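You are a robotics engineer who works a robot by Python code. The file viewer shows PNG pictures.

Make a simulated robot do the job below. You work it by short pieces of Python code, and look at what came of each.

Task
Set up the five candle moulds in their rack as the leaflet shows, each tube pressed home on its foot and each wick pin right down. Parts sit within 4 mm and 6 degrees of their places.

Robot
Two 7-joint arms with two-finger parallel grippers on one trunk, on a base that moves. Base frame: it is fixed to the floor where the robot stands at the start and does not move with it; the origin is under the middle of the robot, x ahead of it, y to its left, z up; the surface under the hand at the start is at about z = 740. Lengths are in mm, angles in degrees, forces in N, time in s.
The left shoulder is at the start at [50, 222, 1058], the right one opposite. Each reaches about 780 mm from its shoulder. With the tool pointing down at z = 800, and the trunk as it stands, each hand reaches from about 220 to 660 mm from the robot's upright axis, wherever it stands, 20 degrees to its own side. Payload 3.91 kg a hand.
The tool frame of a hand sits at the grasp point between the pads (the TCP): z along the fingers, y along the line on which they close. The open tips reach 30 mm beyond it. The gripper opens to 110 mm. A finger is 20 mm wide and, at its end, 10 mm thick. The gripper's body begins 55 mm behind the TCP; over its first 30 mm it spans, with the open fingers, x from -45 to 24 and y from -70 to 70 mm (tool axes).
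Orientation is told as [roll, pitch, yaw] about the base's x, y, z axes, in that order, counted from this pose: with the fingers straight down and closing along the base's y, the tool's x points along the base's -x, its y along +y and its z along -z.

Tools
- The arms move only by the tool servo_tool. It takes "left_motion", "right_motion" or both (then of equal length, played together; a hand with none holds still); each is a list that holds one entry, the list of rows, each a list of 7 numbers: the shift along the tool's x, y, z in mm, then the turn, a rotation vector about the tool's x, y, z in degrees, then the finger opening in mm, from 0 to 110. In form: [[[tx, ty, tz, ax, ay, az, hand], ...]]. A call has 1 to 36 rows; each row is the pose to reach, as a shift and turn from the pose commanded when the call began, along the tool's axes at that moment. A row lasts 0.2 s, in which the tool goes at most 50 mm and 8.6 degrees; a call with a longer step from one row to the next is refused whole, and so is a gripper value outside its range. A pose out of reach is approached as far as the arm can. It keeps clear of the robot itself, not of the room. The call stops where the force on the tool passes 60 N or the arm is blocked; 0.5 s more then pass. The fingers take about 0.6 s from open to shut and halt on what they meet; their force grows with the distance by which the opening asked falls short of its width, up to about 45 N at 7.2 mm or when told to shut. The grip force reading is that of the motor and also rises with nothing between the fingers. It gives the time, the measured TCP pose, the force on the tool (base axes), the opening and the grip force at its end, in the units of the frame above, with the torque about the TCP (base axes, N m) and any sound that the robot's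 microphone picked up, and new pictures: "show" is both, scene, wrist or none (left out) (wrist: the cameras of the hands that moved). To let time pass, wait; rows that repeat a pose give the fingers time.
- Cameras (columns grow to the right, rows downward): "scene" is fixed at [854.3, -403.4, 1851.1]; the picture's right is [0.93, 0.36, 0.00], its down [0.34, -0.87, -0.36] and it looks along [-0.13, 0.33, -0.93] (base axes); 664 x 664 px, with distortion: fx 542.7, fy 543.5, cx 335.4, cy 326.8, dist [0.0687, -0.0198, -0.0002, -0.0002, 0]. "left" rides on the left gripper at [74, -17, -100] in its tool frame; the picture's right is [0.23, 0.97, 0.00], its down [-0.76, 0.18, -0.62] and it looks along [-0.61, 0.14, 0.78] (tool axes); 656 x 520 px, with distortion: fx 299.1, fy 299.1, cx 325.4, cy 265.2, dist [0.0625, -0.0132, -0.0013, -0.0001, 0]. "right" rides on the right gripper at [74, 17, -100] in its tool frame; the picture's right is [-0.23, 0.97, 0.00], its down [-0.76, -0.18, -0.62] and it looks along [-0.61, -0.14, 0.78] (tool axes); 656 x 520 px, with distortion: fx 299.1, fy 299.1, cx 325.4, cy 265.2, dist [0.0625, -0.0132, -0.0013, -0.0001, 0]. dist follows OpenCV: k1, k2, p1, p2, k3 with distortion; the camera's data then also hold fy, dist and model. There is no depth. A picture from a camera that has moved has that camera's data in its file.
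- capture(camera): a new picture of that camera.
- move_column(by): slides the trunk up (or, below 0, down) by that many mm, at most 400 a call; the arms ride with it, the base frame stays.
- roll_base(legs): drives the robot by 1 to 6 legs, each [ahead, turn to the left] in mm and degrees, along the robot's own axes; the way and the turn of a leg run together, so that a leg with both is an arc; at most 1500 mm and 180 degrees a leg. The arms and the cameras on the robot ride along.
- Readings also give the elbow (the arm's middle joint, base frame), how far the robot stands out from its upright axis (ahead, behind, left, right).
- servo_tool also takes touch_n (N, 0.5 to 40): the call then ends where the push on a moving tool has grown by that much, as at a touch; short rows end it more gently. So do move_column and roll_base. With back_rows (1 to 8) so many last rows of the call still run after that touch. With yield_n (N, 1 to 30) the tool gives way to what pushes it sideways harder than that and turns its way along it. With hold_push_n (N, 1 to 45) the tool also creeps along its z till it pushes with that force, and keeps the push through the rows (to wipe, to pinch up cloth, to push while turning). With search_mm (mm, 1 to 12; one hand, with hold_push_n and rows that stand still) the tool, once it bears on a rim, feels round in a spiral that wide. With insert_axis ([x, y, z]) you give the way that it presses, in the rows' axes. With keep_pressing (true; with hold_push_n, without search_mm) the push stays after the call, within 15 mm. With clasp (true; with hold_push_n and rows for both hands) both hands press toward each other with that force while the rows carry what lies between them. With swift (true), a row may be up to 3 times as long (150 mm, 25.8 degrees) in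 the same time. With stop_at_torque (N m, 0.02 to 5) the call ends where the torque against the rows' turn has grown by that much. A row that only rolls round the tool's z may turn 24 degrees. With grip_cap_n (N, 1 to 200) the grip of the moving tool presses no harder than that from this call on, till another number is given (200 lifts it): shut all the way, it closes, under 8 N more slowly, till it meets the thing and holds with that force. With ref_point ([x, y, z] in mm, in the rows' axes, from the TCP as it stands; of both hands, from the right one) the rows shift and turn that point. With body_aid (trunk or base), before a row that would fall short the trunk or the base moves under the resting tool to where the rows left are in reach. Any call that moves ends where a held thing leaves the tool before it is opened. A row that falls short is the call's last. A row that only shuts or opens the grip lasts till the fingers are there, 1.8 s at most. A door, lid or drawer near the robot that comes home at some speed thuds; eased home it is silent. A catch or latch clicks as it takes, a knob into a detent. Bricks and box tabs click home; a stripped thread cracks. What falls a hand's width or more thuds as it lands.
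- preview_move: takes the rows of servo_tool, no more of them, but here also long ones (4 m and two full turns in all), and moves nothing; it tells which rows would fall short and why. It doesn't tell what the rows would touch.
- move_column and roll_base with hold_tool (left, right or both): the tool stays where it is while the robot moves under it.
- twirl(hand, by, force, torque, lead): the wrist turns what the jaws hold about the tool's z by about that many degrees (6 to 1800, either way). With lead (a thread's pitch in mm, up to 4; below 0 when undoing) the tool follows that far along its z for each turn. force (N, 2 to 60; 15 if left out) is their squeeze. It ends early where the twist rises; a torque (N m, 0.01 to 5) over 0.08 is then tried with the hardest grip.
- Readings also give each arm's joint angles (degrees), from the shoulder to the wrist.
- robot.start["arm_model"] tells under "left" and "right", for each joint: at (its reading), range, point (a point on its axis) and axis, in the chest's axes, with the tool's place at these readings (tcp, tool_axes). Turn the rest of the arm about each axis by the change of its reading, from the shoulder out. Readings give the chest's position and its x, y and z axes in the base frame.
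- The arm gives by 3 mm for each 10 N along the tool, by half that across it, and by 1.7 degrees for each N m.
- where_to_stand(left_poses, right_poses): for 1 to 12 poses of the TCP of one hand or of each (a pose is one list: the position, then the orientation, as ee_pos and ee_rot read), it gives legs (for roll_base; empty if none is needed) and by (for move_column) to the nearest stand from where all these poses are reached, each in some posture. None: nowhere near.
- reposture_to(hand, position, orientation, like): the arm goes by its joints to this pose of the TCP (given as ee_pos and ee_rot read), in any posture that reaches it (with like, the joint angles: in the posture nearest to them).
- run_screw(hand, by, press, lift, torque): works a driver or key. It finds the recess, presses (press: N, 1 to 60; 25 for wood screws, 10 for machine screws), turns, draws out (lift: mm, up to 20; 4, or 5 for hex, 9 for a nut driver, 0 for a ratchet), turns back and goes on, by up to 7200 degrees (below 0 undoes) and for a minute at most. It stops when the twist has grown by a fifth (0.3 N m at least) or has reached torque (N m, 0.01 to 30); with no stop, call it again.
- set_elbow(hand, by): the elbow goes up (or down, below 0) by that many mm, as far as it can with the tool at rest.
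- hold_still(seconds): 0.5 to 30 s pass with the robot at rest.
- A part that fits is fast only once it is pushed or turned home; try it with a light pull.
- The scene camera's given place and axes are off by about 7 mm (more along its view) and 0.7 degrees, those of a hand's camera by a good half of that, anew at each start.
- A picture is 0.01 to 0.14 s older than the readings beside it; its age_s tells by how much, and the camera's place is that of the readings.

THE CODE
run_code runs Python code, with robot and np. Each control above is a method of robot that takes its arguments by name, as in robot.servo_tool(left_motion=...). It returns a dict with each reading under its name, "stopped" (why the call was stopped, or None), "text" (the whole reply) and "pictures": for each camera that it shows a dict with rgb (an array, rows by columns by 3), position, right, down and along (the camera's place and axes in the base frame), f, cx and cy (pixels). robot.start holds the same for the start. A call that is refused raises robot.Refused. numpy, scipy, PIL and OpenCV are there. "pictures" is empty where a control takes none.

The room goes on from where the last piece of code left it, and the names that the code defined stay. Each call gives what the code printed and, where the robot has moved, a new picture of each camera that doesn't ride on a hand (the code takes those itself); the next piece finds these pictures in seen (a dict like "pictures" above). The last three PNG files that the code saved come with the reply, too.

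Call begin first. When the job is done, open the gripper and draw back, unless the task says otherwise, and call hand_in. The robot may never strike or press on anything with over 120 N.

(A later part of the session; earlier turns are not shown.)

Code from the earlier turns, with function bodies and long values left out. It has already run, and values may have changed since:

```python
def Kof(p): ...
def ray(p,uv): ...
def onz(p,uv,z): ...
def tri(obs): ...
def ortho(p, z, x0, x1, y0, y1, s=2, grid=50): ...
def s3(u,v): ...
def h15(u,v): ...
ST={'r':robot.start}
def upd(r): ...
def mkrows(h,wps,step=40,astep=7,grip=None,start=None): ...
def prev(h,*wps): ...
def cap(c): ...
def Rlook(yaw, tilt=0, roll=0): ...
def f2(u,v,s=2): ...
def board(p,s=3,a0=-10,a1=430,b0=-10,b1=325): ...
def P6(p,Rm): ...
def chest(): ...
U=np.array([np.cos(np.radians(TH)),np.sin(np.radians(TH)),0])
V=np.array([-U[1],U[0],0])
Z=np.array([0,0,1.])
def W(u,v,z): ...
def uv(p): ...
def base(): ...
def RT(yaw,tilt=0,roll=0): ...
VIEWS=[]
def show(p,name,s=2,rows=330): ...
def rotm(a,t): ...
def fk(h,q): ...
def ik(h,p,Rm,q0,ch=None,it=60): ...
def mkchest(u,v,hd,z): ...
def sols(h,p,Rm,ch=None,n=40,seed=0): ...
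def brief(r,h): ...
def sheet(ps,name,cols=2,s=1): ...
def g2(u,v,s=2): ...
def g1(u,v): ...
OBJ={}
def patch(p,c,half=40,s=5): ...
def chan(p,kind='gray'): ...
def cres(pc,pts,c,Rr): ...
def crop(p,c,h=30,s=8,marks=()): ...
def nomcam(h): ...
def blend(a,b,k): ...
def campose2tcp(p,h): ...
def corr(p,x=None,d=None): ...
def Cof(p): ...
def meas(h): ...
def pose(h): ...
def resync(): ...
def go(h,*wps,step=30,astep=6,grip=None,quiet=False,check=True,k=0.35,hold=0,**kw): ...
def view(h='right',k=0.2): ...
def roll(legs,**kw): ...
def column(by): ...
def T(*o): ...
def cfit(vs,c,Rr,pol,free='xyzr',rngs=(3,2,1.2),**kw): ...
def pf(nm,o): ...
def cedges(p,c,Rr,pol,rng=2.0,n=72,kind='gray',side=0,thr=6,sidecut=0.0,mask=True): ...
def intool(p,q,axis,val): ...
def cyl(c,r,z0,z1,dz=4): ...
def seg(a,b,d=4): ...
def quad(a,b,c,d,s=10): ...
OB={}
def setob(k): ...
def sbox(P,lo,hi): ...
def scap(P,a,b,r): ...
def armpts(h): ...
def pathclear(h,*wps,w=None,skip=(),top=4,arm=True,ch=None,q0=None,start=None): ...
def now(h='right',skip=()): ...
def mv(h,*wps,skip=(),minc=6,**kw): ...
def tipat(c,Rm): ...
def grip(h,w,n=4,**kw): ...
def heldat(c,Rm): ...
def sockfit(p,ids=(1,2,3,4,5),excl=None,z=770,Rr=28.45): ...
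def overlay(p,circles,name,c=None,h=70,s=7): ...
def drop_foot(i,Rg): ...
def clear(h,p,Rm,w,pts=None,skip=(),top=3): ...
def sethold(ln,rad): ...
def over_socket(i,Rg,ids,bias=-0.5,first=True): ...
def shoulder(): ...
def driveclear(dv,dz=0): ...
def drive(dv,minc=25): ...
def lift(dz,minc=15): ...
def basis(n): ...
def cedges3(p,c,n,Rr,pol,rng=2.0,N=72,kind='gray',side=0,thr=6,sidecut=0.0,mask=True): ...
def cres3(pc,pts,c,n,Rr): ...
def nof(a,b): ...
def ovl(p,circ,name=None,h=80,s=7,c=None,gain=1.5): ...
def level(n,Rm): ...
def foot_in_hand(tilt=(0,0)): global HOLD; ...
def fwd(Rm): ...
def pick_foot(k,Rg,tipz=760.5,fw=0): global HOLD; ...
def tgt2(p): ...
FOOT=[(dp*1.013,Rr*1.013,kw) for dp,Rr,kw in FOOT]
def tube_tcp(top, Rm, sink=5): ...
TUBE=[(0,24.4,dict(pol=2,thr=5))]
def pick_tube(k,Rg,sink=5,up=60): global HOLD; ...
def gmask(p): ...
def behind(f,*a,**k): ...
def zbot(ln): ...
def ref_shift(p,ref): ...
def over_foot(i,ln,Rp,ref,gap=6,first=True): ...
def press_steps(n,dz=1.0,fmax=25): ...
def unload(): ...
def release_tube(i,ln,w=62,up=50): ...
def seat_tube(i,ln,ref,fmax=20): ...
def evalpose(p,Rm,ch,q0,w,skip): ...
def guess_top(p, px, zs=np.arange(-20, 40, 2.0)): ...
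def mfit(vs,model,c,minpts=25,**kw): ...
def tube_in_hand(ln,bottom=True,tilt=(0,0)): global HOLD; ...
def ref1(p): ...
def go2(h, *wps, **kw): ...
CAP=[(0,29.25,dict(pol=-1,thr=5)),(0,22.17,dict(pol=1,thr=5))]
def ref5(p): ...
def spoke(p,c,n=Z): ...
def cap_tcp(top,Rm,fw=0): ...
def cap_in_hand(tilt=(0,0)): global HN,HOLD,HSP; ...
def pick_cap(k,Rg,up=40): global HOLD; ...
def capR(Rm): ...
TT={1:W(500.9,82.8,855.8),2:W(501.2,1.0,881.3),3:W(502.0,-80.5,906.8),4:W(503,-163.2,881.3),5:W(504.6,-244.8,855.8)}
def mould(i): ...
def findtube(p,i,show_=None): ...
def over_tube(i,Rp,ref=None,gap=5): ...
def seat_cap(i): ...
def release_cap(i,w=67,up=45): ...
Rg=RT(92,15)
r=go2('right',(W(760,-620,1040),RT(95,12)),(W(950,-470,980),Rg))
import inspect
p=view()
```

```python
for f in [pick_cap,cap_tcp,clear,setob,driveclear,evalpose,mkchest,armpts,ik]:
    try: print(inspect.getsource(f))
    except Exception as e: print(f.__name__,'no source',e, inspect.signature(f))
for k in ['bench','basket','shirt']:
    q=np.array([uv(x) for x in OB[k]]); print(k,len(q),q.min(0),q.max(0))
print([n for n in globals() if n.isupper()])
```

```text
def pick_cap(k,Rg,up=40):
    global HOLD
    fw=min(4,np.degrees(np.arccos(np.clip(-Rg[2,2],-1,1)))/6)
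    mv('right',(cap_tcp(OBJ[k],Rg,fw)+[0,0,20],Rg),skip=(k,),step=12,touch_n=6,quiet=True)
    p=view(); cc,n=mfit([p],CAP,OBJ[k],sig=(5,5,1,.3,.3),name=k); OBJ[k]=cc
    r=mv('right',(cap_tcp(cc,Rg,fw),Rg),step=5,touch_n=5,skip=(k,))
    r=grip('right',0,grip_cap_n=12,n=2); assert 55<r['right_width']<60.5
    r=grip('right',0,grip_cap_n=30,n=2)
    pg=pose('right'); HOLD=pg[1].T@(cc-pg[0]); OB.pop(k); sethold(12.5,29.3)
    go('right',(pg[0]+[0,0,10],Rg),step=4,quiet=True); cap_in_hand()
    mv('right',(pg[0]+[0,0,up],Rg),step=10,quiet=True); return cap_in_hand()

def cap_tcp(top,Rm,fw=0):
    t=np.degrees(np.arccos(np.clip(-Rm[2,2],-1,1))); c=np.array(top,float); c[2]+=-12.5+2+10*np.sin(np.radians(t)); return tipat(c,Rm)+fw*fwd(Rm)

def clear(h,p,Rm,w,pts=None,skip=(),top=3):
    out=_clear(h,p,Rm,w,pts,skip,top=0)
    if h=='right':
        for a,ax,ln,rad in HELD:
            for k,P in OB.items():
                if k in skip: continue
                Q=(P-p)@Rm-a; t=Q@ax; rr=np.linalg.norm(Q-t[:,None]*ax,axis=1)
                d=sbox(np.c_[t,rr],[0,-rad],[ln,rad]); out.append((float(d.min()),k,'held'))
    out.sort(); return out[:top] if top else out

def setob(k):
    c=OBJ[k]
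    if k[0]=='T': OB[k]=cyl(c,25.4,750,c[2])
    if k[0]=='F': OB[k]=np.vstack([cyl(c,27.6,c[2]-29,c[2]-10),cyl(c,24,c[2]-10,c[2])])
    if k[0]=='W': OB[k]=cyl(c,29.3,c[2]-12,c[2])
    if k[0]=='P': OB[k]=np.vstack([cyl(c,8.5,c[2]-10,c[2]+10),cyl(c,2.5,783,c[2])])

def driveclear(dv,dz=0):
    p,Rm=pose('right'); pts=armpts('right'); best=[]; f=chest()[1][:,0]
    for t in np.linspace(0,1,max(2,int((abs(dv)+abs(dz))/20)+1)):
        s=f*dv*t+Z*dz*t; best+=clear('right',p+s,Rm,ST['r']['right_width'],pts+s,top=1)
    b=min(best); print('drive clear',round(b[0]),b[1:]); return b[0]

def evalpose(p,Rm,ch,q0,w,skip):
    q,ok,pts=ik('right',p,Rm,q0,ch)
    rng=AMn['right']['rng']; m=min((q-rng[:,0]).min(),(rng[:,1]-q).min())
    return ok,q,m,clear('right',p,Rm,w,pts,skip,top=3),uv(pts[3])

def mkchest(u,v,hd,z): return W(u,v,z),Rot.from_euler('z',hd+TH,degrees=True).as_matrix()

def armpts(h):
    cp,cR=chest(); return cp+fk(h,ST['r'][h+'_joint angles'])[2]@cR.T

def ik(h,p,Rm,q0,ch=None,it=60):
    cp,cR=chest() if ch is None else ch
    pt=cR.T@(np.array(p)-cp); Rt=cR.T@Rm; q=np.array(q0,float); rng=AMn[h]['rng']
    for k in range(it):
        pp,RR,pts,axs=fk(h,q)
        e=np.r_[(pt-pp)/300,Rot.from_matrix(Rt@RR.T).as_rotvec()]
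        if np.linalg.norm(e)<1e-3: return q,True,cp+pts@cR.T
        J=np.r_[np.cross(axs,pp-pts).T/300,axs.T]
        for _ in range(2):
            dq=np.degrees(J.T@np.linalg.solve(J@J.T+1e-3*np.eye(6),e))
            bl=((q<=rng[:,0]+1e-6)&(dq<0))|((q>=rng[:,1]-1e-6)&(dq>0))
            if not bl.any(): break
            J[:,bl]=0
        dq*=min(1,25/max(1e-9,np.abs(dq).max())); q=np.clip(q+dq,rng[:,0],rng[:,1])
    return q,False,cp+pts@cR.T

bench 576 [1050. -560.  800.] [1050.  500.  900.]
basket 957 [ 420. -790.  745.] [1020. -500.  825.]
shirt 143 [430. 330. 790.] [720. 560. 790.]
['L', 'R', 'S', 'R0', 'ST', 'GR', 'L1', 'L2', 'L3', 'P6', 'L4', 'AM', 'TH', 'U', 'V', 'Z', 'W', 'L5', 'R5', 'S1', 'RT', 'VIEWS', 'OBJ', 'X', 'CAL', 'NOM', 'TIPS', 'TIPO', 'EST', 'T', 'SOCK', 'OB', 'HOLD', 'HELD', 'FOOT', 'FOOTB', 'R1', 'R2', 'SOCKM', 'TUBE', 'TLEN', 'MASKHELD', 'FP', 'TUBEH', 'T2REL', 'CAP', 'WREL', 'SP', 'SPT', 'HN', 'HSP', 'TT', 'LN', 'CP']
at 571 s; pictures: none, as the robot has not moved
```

```python
cp,cR=chest(); q0=ST['r']['right_joint angles']; print(uv(cp),q0)
for yaw in (80,92,104,116):
  for tilt in (10,20):
    Rm=RT(yaw,tilt)
    for dz in (0,-80):
        o=evalpose(cap_tcp(OBJ['W5'],Rm,2.5),Rm,(cp+Z*dz,cR),q0,70,('W5',))
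        print(yaw,tilt,dz,o[0],round(o[2]),[(round(d),k,n) for d,k,n in o[3]],np.round(o[4]))
for i in range(len(VIEWS)-6,len(VIEWS)): print(i,np.round(uv(VIEWS[i]['position'])))
```

```text
[  904.38 -1109.26  1213.5 ] [76.8, 133.6, -96.7, 110.5, -99.5, 62.0, -126.2]
80 10 0 True 0 [(11, 'bench', 'body'), (19, 'bench', 'finger'), (23, 'Pr', 'body')] [ 958. -593. 1155.]
80 10 -80 True 13 [(11, 'bench', 'body'), (19, 'bench', 'finger'), (23, 'Pr', 'body')] [1039. -612. 1116.]
80 20 0 True 4 [(14, 'bench', 'body'), (21, 'bench', 'finger'), (23, 'blk2', 'finger')] [ 970. -590. 1185.]
80 20 -80 True 19 [(14, 'bench', 'body'), (21, 'bench', 'finger'), (23, 'blk2', 'finger')] [1067. -626. 1122.]
92 10 0 False 0 [(11, 'bench', 'body'), (19, 'bench', 'finger'), (23, 'Pr', 'body')] [ 975. -591. 1190.]
92 10 -80 True 11 [(11, 'bench', 'body'), (19, 'bench', 'finger'), (23, 'Pr', 'body')] [1044. -614. 1114.]
92 20 0 True 0 [(10, 'bench', 'body'), (18, 'bench', 'finger'), (26, 'bench', 'wrist')] [ 992. -596. 1181.]
92 20 -80 True 18 [(10, 'bench', 'body'), (18, 'bench', 'finger'), (26, 'bench', 'wrist')] [1077. -633. 1118.]
104 10 0 False 0 [(4, 'bench', 'body'), (15, 'bench', 'finger'), (22, 'bench', 'wrist')] [1006. -598. 1199.]
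104 10 -80 False 0 [(4, 'bench', 'body'), (15, 'bench', 'finger'), (22, 'bench', 'wrist')] [1065. -632. 1072.]
104 20 0 False 0 [(0, 'bench', 'body'), (12, 'bench', 'finger'), (15, 'bench', 'wrist')] [1012. -600. 1201.]
104 20 -80 True 7 [(0, 'bench', 'body'), (12, 'bench', 'finger'), (15, 'bench', 'wrist')] [1084. -638. 1113.]
116 10 0 False 0 [(-1, 'bench', 'body'), (14, 'bench', 'finger'), (17, 'bench', 'wrist')] [1073. -650. 1115.]
116 10 -80 False 0 [(-1, 'bench', 'body'), (14, 'bench', 'finger'), (17, 'bench', 'wrist')] [1078. -656. 1029.]
116 20 0 False 0 [(-7, 'bench', 'body'), (5, 'bench', 'wrist'), (7, 'bench', 'finger')] [1087. -658. 1119.]
116 20 -80 False 0 [(-7, 'bench', 'body'), (5, 'bench', 'wrist'), (7, 'bench', 'finger')] [1101. -663. 1056.]
140 [458. 167. 981.]
141 [457. 165. 969.]
142 [ 458.  165. 1014.]
143 [ 594. -954. 1120.]
144 [ 937. -569. 1060.]
145 [ 937. -569. 1060.]
at 571 s; pictures: none, as the robot has not moved
```

```python
Rg=RT(82,18)
mv('right',(W(962,-450,1040),Rg),grip=70,quiet=True)
pa=view(); ia=len(VIEWS)-1
lift(-85)
hv=cap_tcp(OBJ['W5'],Rg,3)
print(uv(hv))
mv('right',(hv+W(-8,-25,150),Rg),step=15,touch_n=6)
pb=view(); ib=len(VIEWS)-1; show(pa,'a.png'); show(pb,'b.png'); now()
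```

```text
clear [(81, 'bench', 'tip', '1/5'), (100, 'bench', 'finger', '1/5'), (125, 'Pr', 'tip', '1/5'), (137, 'Py1', 'tip', '1/5')]  ('elb', array([1153., -712., 1267.]))
drive clear 50 ('bench', 'tip')
chest [  905.17 -1108.78  1132.1 ] [-373.0, 109.0] None
shoulder [ 914.17 -881.4  1132.1 ]
[ 979.69 -343.71  781.49]
clear [(32, 'bench', 'tip', '6/6'), (33, 'Pr', 'tip', '6/6'), (34, 'Pr', 'finger', '6/6'), (40, 'bench', 'finger', '6/6')]  ('elb', array([1118., -665., 1163.]))
right t 577.5 uvz [ 971.29 -368.85  932.2 ] rot [0.3, -18.0, 91.4] F [-0.1 -0.5 -0.2] T [0.0, 0.03, -0.03] w 70.1 gf 0.0 elb [1117. -667. 1163.] q [  77.  123.  -91.   85.  -95.   66. -131.] stop: None
now [(32, 'bench', 'tip'), (32, 'Pr', 'tip'), (34, 'Pr', 'finger'), (40, 'bench', 'finger')]
at 577 s; pictures: scene, a.png, b.png
```

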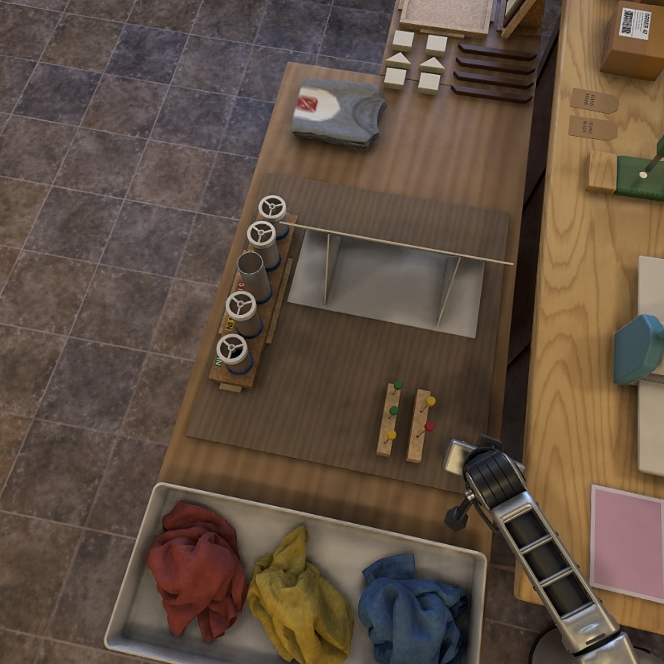

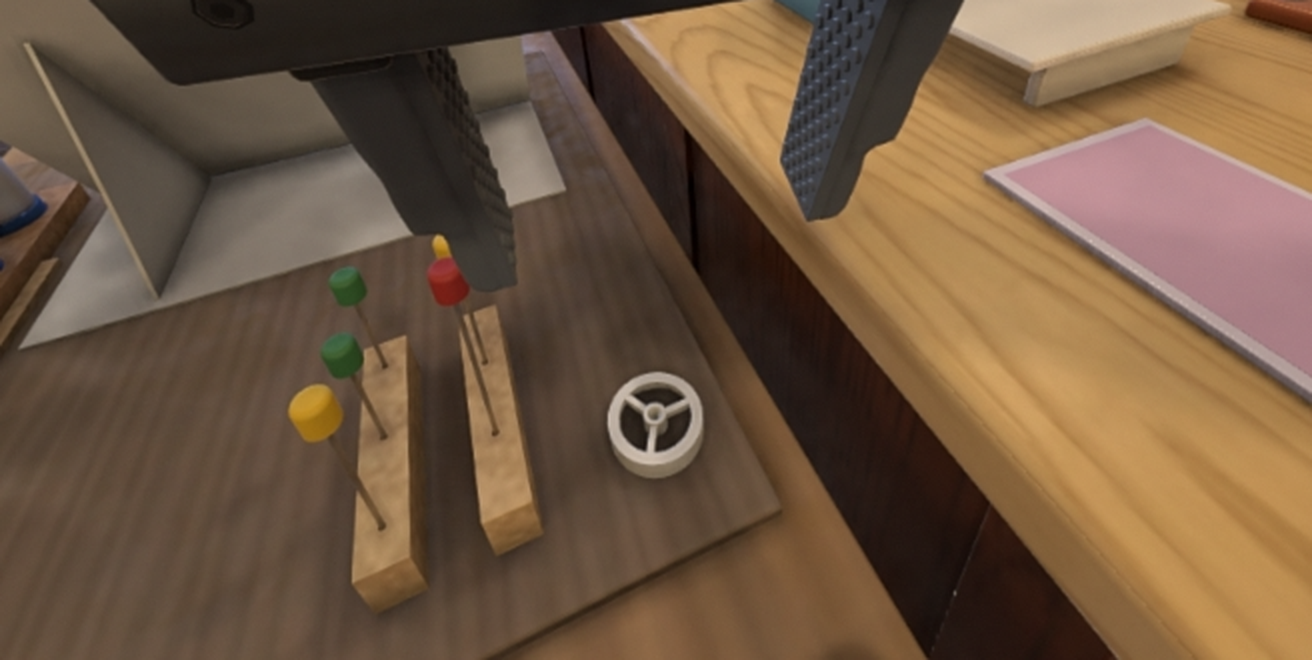

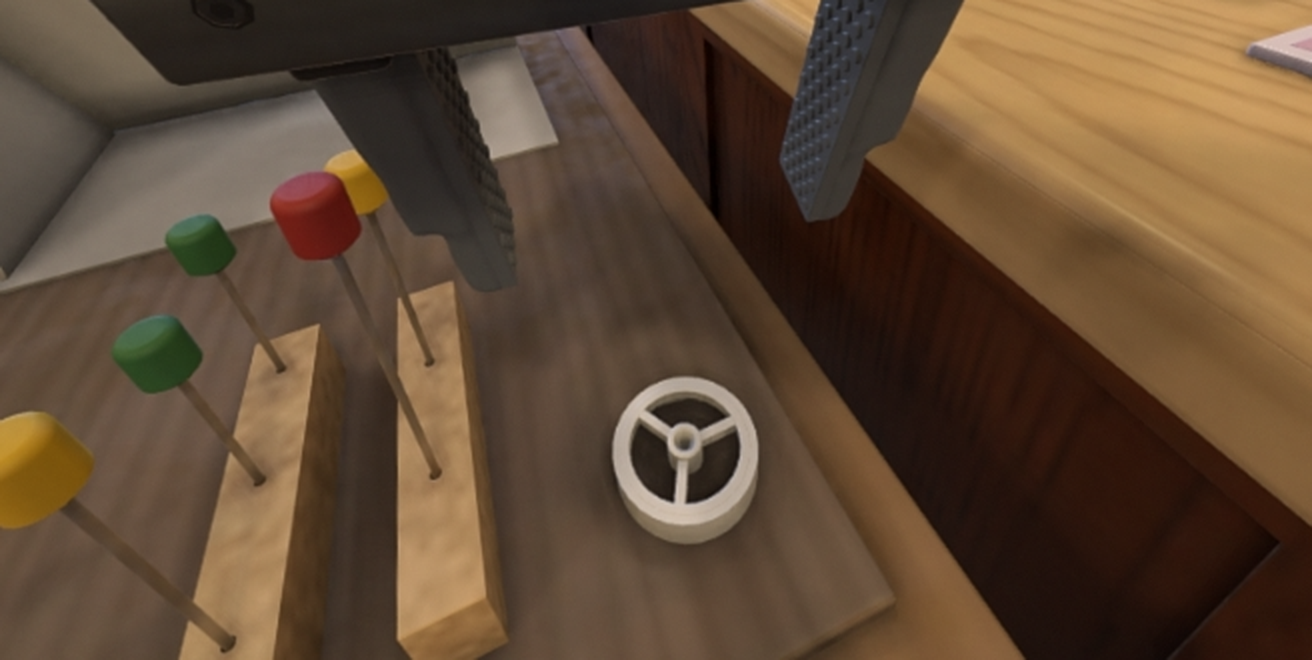

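```python
def edgeplane(p,pts):
    pc=corr(p); d=ray(pc,np.array([g2(*q) for q in pts])); n=np.linalg.svd(d)[2][-1]; return n,n@pc['position']
def cut(pl,v):
    A=np.array([q[0] for q in pl]+[V]); b=np.array([q[1] for q in pl]+[v]); return uv(np.linalg.lstsq(A,b,rcond=None)[0])
pl=[edgeplane(pa,[(605,27),(693,138),(800,264),(990,503),(1130,660)]),edgeplane(pb,[(692,12),(770,80),(866,158),(1080,328),(1312,505)])]
for v in (-450,-350,-250): print(cut(pl,v))
cc,n=mfit([pa,pb],CAP,OBJ['W5'],sig=(5,5,1,.3,.3),name='W5'); print(spoke(pb,cc,n))
print(uv(tri([(corr(pa),g2(449,282)),(corr(pb),g2(316,215))])[0]))
print(uv(corr(pa)['position']),uv(corr(pb)['position']))
```

```text
[1063.78 -450.    873.1 ]
[1063.75 -350.    869.96]
[1063.72 -250.    866.83]
W5 top [ 980.09 -337.64  761.01] lean u,v [-0.05  0.  ] res 0.36 [72, 69, 72, 67]
2.5203538517279123
[ 894.88 -330.39  910.45]
[ 931.21 -548.05 1112.54] [ 941.48 -467.01 1003.82]
at 577 s; pictures: none, as the robot has not moved
```

```python
OBJ['W5']=cc; setob('W5')
OB['bench']=OB['bench']+8*U
Rg=RT(84,17)
mv('right',(cap_tcp(OBJ['W5'],Rg,3)+[0,0,60],Rg),step=12,touch_n=6,skip=('W5',))
p=view(); show(p,'a.png'); now(skip=('W5',))
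pathclear('right',(cap_tcp(OBJ['W5'],Rg,3),Rg),skip=('W5',)); prev('right',(cap_tcp(OBJ['W5'],Rg,3),Rg))
```

```text
clear [(21, 'bench', 'body', '7/7'), (22, 'Pr', 'body', '6/7'), (27, 'bench', 'finger', '7/7'), (28, 'Pr', 'finger', '3/7')]  ('elb', array([1087., -638., 1139.]))
right t 581.7 uvz [ 980.21 -342.46  840.3 ] rot [-0.1, -17.2, 93.8] F [ 0.1  0.4 -0.4] T [-0.04, -0.01, 0.01] w 70.1 gf 0.0 elb [1087. -634. 1139.] q [  81.  114. -110.   71.  -89.   52. -138.] stop: None
now [(21, 'bench', 'body'), (22, 'Pr', 'body'), (27, 'bench', 'finger'), (31, 'Pr', 'finger')]
clear [(21, 'bench', 'body', '1/4'), (22, 'Pr', 'body', '1/4'), (24, 'blk2', 'finger', '4/4'), (27, 'bench', 'finger', '1/4')]  ('elb', array([1061., -623., 1124.]))
every row is in reach
at 582 s; pictures: scene, a.png
```

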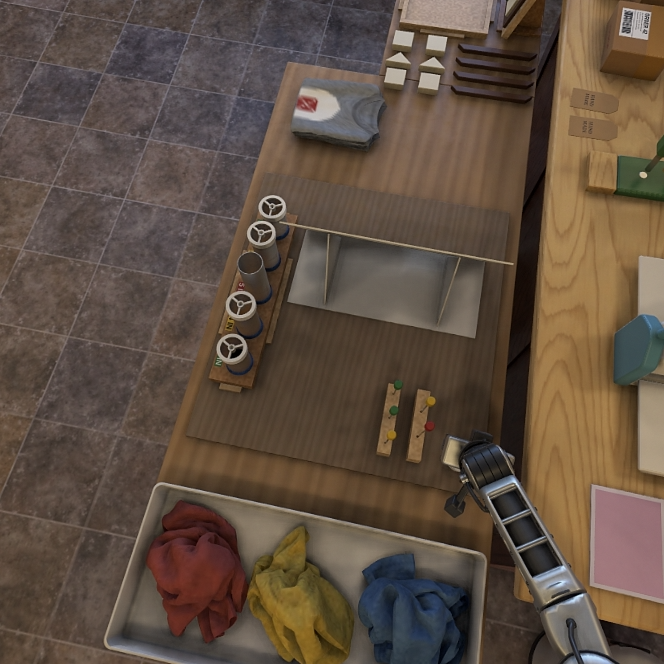

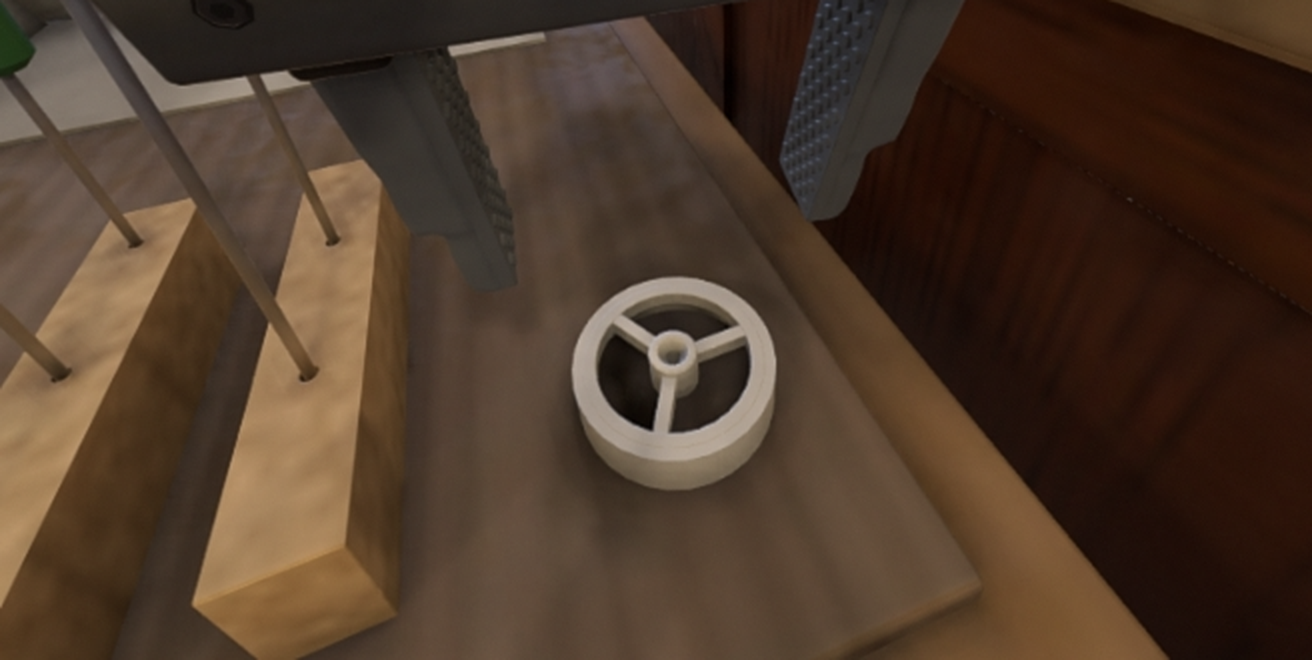

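```python
p,cc,n=pick_cap('W5',Rg,up=60)
show(p,'a.png')
Rp=capR(RT(-5,17)); print(uv(Rp[:,2]),uv(Rp[:,1]))
```

```text
clear [(21, 'bench', 'body', '1/3'), (22, 'Pr', 'body', '1/3'), (27, 'bench', 'finger', '1/3'), (28, 'blk2', 'finger', '3/3')]  ('elb', array([1071., -629., 1129.]))
W5 top [ 980.41 -337.39  760.75] lean u,v [0.07 0.37] res 0.2 [72, 67]
clear [(21, 'bench', 'body', '2/2'), (25, 'Pr', 'body', '1/2'), (25, 'blk2', 'finger', '2/2'), (27, 'bench', 'finger', '1/2')]  ('elb', array([1064., -623., 1122.]))
right t 585.2 uvz [ 979.83 -344.12  782.5 ] rot [-0.1, -17.3, 93.8] F [-0.2  0.2  1. ] T [0.0, 0.03, 0.01] w 70.1 gf 0.0 elb [1063. -623. 1124.] q [  85.  108. -125.   66.  -84.   41. -138.] stop: None
right t 586.6 uvz [ 980.79 -343.27  783.7 ] rot [0.5, -17.0, 93.3] F [-0.5  0.4 -0.7] T [0.02, 0.02, -0.01] w 57.3 gf 10.5 elb [1063. -623. 1124.] q [  85.  108. -125.   66.  -83.   41. -139.] stop: None
right t 587.1 uvz [ 980.79 -343.27  783.7 ] rot [0.5, -17.0, 93.3] F [-0.3 -0.2 -0.6] T [0.02, -0.02, 0.01] w 57.2 gf 25.7 elb [1065. -624. 1126.] q [  85.  108. -125.   66.  -83.   41. -139.] stop: None
held cap top [ 981.   -337.06  771.68] lean u,v [-0.17  0.42] res 0.2 [72, 68]
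   spoke 2.0 HOLD [ 0.19 -0.16 22.19]
clear [(20, 'bench', 'body', '4/4'), (23, 'Pr', 'body', '3/4'), (33, 'bench', 'finger', '4/4'), (36, 'blk2', 'finger', '1/4')]  ('elb', array([1088., -638., 1139.]))
held cap top [ 980.8  -337.28  821.12] lean u,v [-0.25  0.28] res 0.19 [61, 68]
   spoke 2.4 HOLD [ 0.2  -0.18 22.23]
[ 0.29 -0.04 -0.96] [0.14 0.99 0.  ]
at 590 s; pictures: scene, a.png
```

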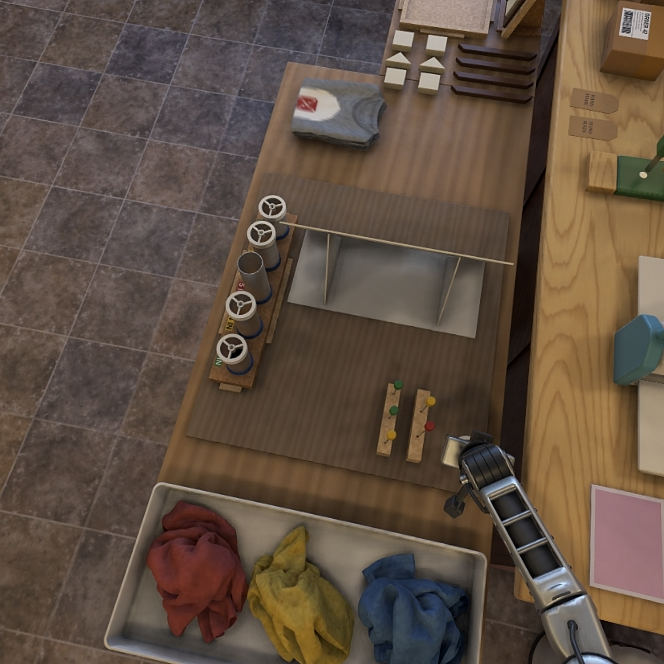

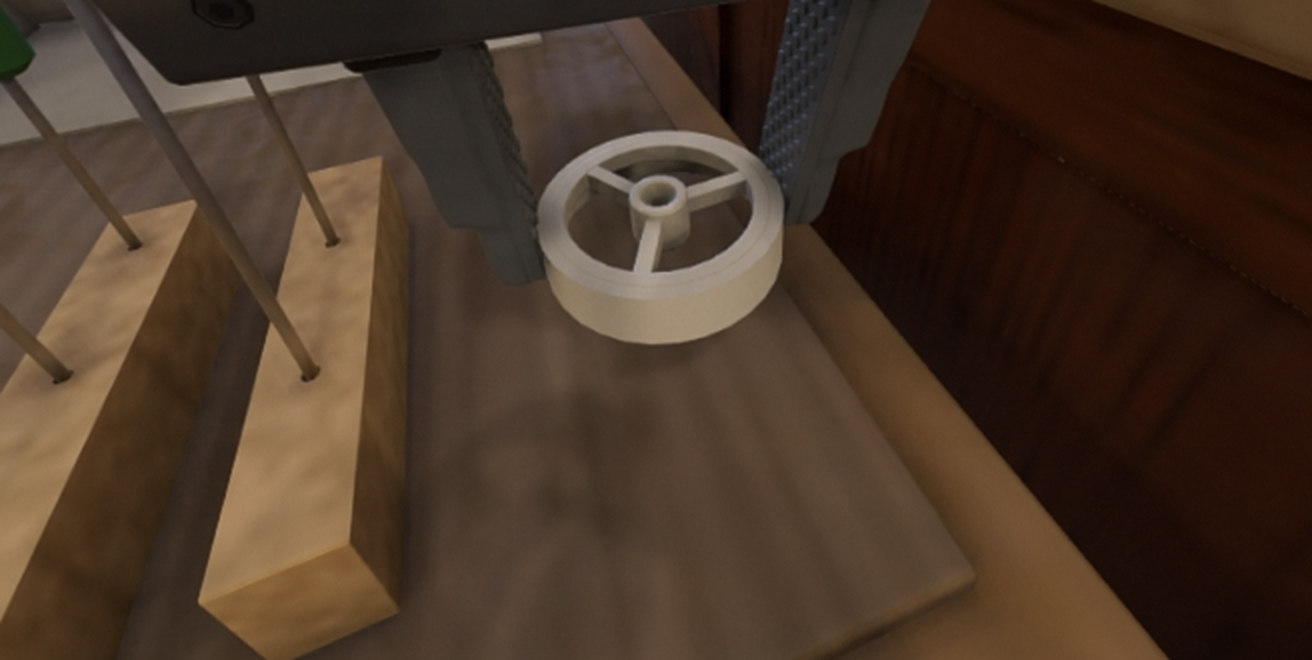

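```python
mv('right',(W(974,-360,960),Rg),(W(960,-440,985),Rg),step=20,touch_n=8,quiet=True)
lift(85)
cap_in_hand()
print(uv(VIEWS[143]['tcp']),uv(VIEWS[143]['R'][:,2]),uv(fwd(VIEWS[143]['R'])),base())
wps=[(W(800,-540,1060),RT(115,17)),(W(640,-680,1060),RT(145,17)),(W(560,-800,1060),RT(165,17))]
pathclear('right',*wps); prev('right',*wps)
```

```text
clear [(22, 'Pr', 'body', '1/14'), (26, 'bench', 'body', '1/14'), (34, 'Pr', 'finger', '5/14'), (34, 'bench', 'finger', '1/14')]  ('elb', array([1150., -707., 1182.]))
drive clear 80 ('bench', 'tip')
chest [  905.36 -1108.21  1214.7 ] [-458.0, 24.0] None
shoulder [ 914.36 -880.83 1214.69]
held cap top [ 960.32 -433.59 1048.  ] lean u,v [-0.24  0.61] res 0.22 [67, 68]
   spoke 2.0 HOLD [ 0.28 -0.14 22.  ]
[ 700.53 -979.8  1060.24] [ 0.42 -0.04 -0.91] [ 1.   -0.08  0.  ] (np.float64(908.8626946260322), np.float64(-1109.7102334921078), 164.9)
clear [(146, 'Pr', 'held', '1/38'), (157, 'bench', 'held', '1/38'), (162, 'Pr', 'tip', '1/38'), (170, 'bench', 'tip', '1/38')]  ('elb', array([ 804., -605., 1184.]))
every row is in reach
at 600 s; pictures: scene
```

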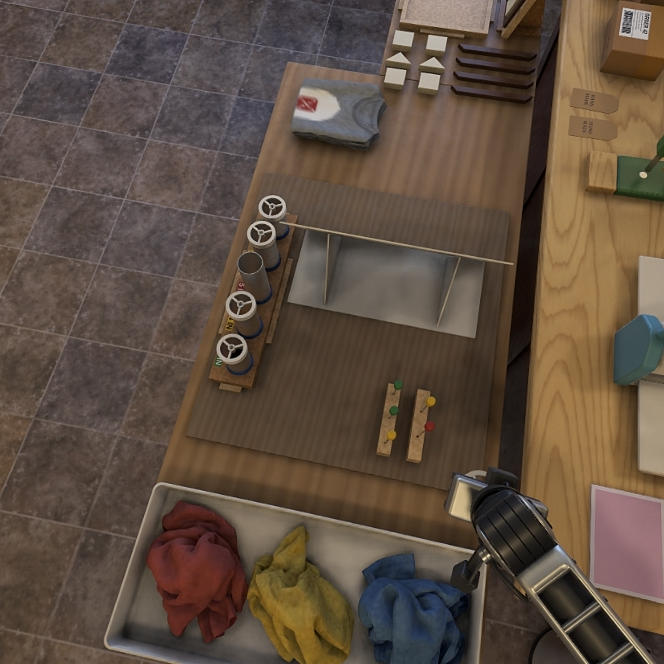

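```python
sh=shoulder(); hd=np.radians(base()[2]); ah=np.array([np.cos(hd),np.sin(hd)]); rt=np.array([np.sin(hd),-np.cos(hd)])
q=sh[:2]+190*ah+260*rt; print(q)
mv('right',(W(q[0],q[1],1065),RT(84,17)),step=25)
r=roll([[0,180-base()[2]]]); print(base(),r['stopped'])
r=roll([[400,0]]); print(base(),r['stopped'])
```

```text
[ 798.66 -580.31]
clear [(148, 'Pr', 'held', '1/15'), (155, 'bench', 'tip', '1/15'), (156, 'Pr', 'tip', '1/15'), (156, 'bench', 'held', '1/15')]  ('elb', array([1082., -637., 1254.]))
right t 602.2 uvz [ 799.58 -579.97 1066.2 ] rot [0.1, -17.1, 93.8] F [-0.1  0.1 -0.6] T [-0.02, -0.01, -0.02] w 57.2 gf 26.0 elb [1087. -640. 1258.] q [ 70. 116. -67. 132. -98.  90. -81.] stop: None
base u,v,head [  909.6 -1110.   -180. ] chest [  904.59 -1109.19  1210.9 ] None [372.0, 293.0, 551.0, 561.0]
   > stops so far: 2
(np.float64(909.6181377063452), np.float64(-1110.0408476968946), -180.0) None
base u,v,head [  505.  -1108.5  -180. ] chest [  506.32 -1109.17  1211.3 ] None [372.0, 293.0, 551.0, 561.0]
   > stops so far: 2
(np.float64(505.0017824245368), np.float64(-1108.54250245448), -180.0) None
at 606 s; pictures: scene
```

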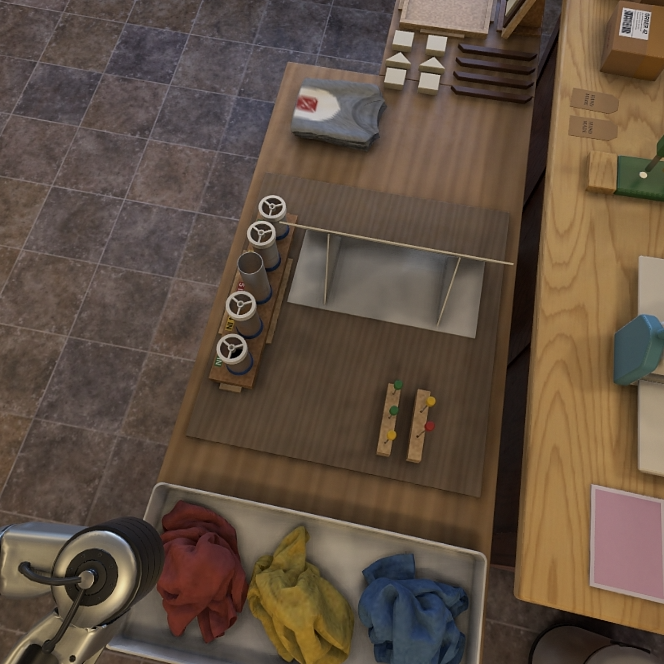

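```python
r=roll([[base()[0]-92,0]]); print(base(),r['stopped'])
r=roll([[0,-90]]); print(base(),r['stopped'], shoulder(), uv(pose('right')[0]))
```

```text
base u,v,head [   89.4 -1110.4  -180.3] chest [   89.61 -1108.97  1211.9 ] None [373.0, 293.0, 551.0, 561.0]
   > stops so far: 2
(np.float64(89.37914735265016), np.float64(-1110.355018909949), -180.29999999999998) None
base u,v,head [   91.2 -1107.4    90.2] chest [   89.51 -1108.96  1211.9 ] None [372.0, 293.0, 551.0, 560.0]
   > stops so far: 2
(np.float64(91.19460219033337), np.float64(-1107.4166309620543), 90.2) None [  311.19 -1057.58  1211.92] [ 571.03 -868.69 1067.  ]
at 613 s; pictures: scene
```

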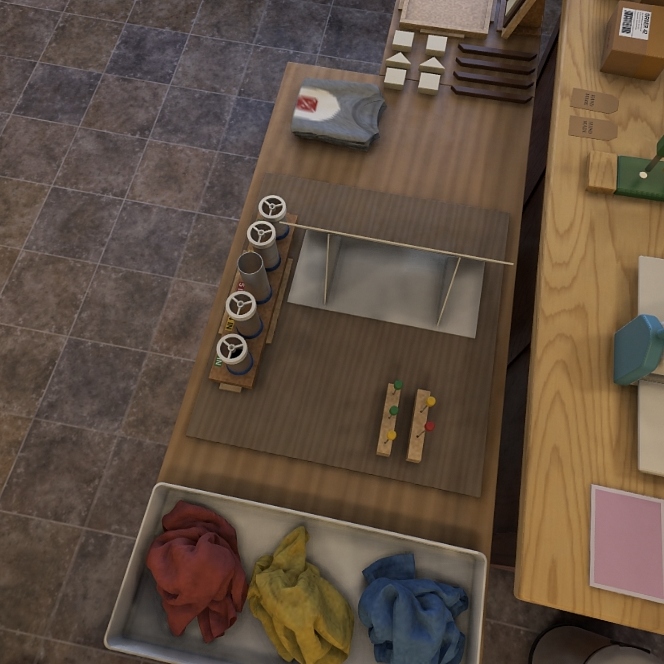

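```python
r=roll([[0,-1.3],[350,0]]); print(base(),r['stopped'])
r=roll([[0,90.1-base()[2]]]); print(base(),r['stopped'])
drive(-400-shoulder()[1]); print(base()); cap_in_hand(); print(uv(pose('right')[0]))
Rp=capR(RT(-5,17)); wps=[(W(500,-150,1010),Rp),(heldat(TT[3]+[0,0,50],Rp),Rp)]
pathclear('right',*wps); prev('right',*wps)
```

```text
base u,v,head [  94.  -758.6   88.9] chest [  96.49 -759.53 1211.6 ] None [372.0, 293.0, 551.0, 560.0]
   > stops so far: 2
(np.float64(94.00557810565302), np.float64(-758.6006072269004), 88.9) None
base u,v,head [  94.7 -755.1   90.1] chest [  96.17 -758.97 1211.6 ] None [372.0, 293.0, 552.0, 560.0]
   > stops so far: 2
(np.float64(94.70454519753804), np.float64(-755.0676983681182), 90.10000000000001) None
drive clear 129 ('board', 'tip')
base u,v,head [  94.2 -445.6   90.2] chest [  95.23 -446.74 1210.1 ] None [373.0, 293.0, 551.0, 560.0]
   > stops so far: 2
shoulder [ 317.08 -396.08 1210.08]
(np.float64(94.2152962892475), np.float64(-445.55165575399826), 90.2)
held cap top [ 584.48 -207.7  1044.12] lean u,v [0.03 0.34] res 0.19 [64, 70]
   spoke 44.7 HOLD [ 0.1  -0.06 22.23]
[ 578.16 -208.72 1065.41]
clear [(37, 'Ts3', 'held', '14/14'), (42, 'Ts3', 'tip', '14/14'), (47, 'board', 'bump', '14/14'), (55, 'board', 'body', '14/14')]  ('elb', array([ 602., -315., 1177.]))
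every row is in reach
at 619 s; pictures: scene
```

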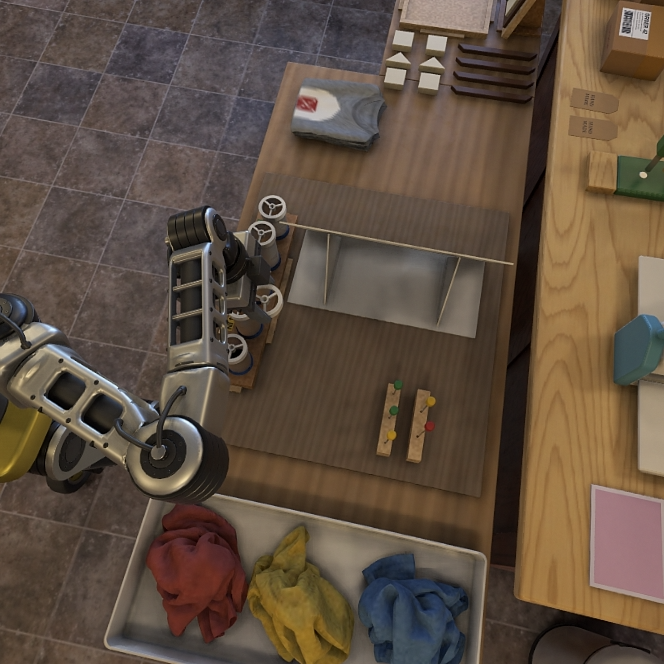

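```python
mv('right',*wps,step=20,quiet=True)
p,cc,n=cap_in_hand(); t=findtube(p,3); TT[3]=np.r_[t[:2],TT[3][2]]; show(p,'a.png')
Rp=capR(pose('right')[1])
p,t=over_tube(3,Rp); show(p,'b.png')
```

```text
clear [(37, 'Ts3', 'held', '14/14'), (40, 'Ts3', 'tip', '14/14'), (47, 'board', 'bump', '14/14'), (50, 'board', 'finger', '14/14')]  ('elb', array([ 602., -315., 1177.]))
held cap top [501.9  -80.4  957.46] lean u,v [ 0.12 -0.08] res 0.18 [58, 67]
   spoke 30.9 HOLD [ 0.28  0.08 21.96]
tube 3 top [501.28 -79.43 907.17] lean u,v [0.01 0.16] res 0.17 [31, 26]
clear [(31, 'Ws2', 'tip', '3/3'), (32, 'Ws4', 'tip', '3/3'), (33, 'Ws2', 'held', '3/3'), (35, 'Ws4', 'held', '3/3')]  ('elb', array([ 600., -312., 1167.]))
held cap top [501.02 -79.43 923.92] lean u,v [-0.14 -0.16] res 0.18 [56, 67]
   spoke 30.7 HOLD [ 0.02 -0.11 22.38]
tube 3 top [502.23 -80.71 906.82] lean u,v [-0.  0.] res 0.01 [26]
err [ 1.18 -1.32 -4.6 ]
held cap top [501.87 -80.12 924.53] lean u,v [-0.08 -0.22] res 0.19 [56, 67]
   spoke 30.7 HOLD [ 0.08 -0.08 22.29]
tube 3 top [501.55 -80.32 906.82] lean u,v [0. 0.] res 0.03 [26]
err [-0.33 -0.24 -5.2 ]
at 623 s; pictures: scene, a.png, b.png
```

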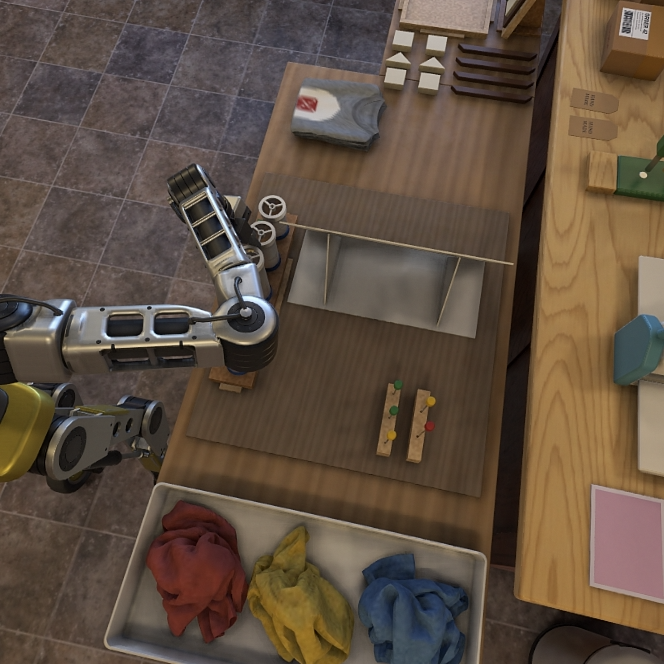

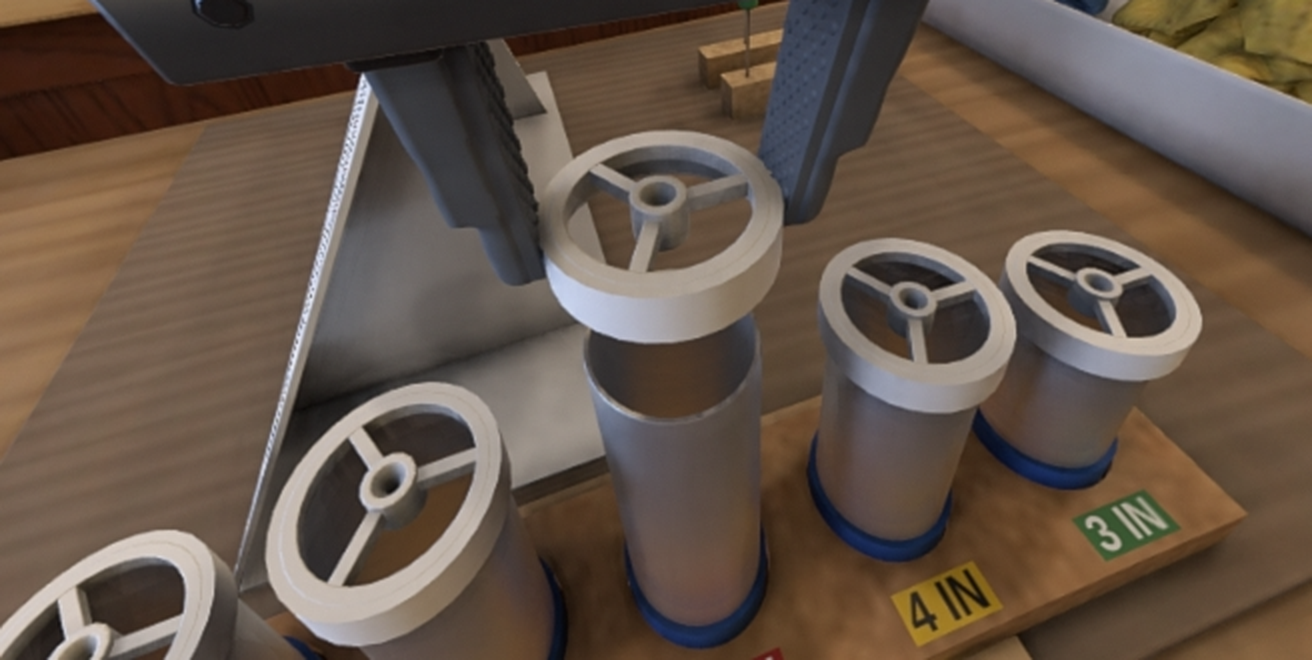

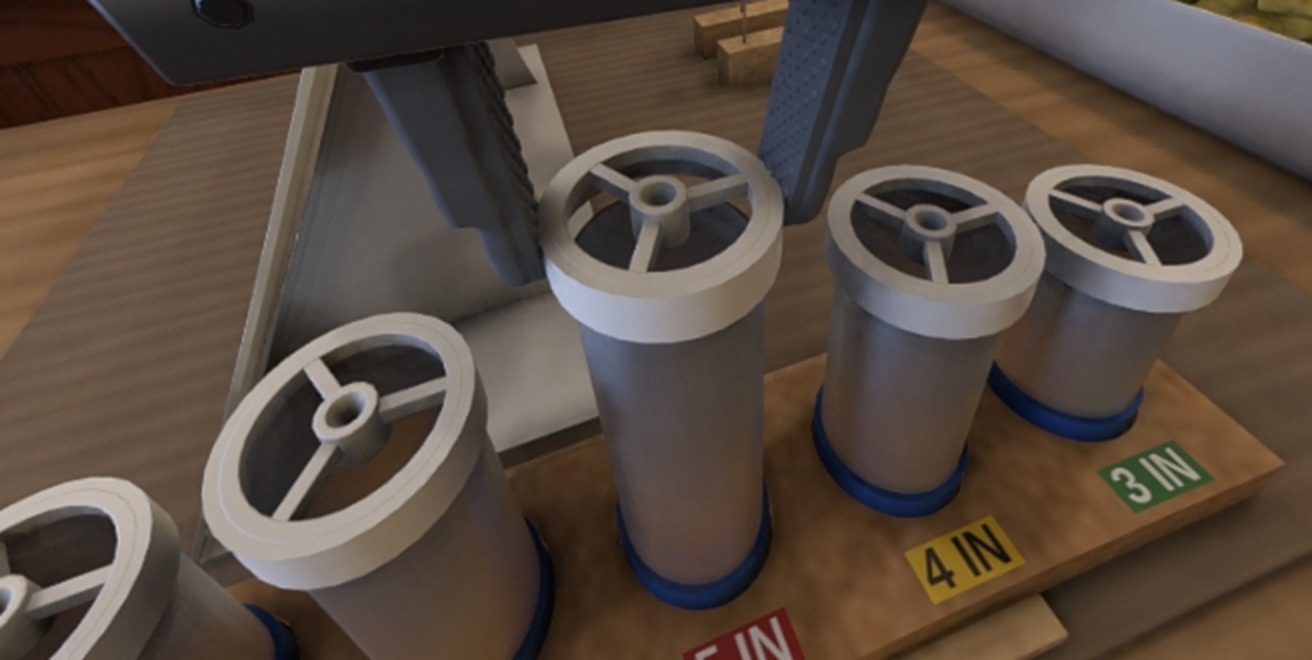

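```python
p,cc,n,t=seat_cap(3); show(p,'a.png')
if (cc-t)[2]<6.5:
    press_steps(6,1.0,6); p=release_cap(3); show(p,'b.png')
```

```text
right t 626.3 uvz [493.72 -77.93 932.8 ] rot [0.5, -17.2, 4.4] F [ 0.9 -1.4  1.3] T [-0.03, -0.01, 0.0] w 56.9 gf 24.8 elb [ 602. -312. 1163.] q [  57.   75.  -71.  113. -116.   93.  -46.] stop: stopped in row 12 (right hand): the force on the tool changed by as much as was asked; the commanded pose now lies on the row's line, as far along as the tool got
held cap top [500.42 -78.86 911.7 ] lean u,v [ 0.   -0.15] res 0.17 [60, 70]
   spoke 30.1 HOLD [ 0.16 -0.04 22.15]
tube 3 top [500.69 -79.16 906.82] lean u,v [ 0. -0.] res 0.01 [26]
cap top above rim [-0.27  0.3   4.87]
0 z 932.7 F [ 0.3 -0.1  3.8] None []
1 z 932.7 F [ 0.7 -0.5  4.8] None []
2 z 932.7 F [ 0.1 -1.   7.6] None []
unload F [0.2 0.7 2.4]
unload F [-0.9 -0.3  1.6]
unload F [-0.1  0.2  0.1]
right t 632.1 uvz [493.73 -78.44 932.8 ] rot [0.5, -17.2, 4.2] F [-0.   0.5 -0.5] T [-0.01, -0.02, 0.04] w 66.9 gf 0.1 elb [ 600. -309. 1161.] q [  56.   75.  -71.  113. -116.   93.  -46.] stop: None
cap 3 top [499.96 -79.26 911.38] lean u,v [0.21 0.22] res 0.18 [62, 70]
tube 3 top [499.32 -77.8  911.67] lean u,v [0.34 0.51] res 0.17 [17, 26]
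rel [ 0.64 -1.46 -0.28] spoke 30.2
at 633 s; pictures: scene, a.png, b.png
```

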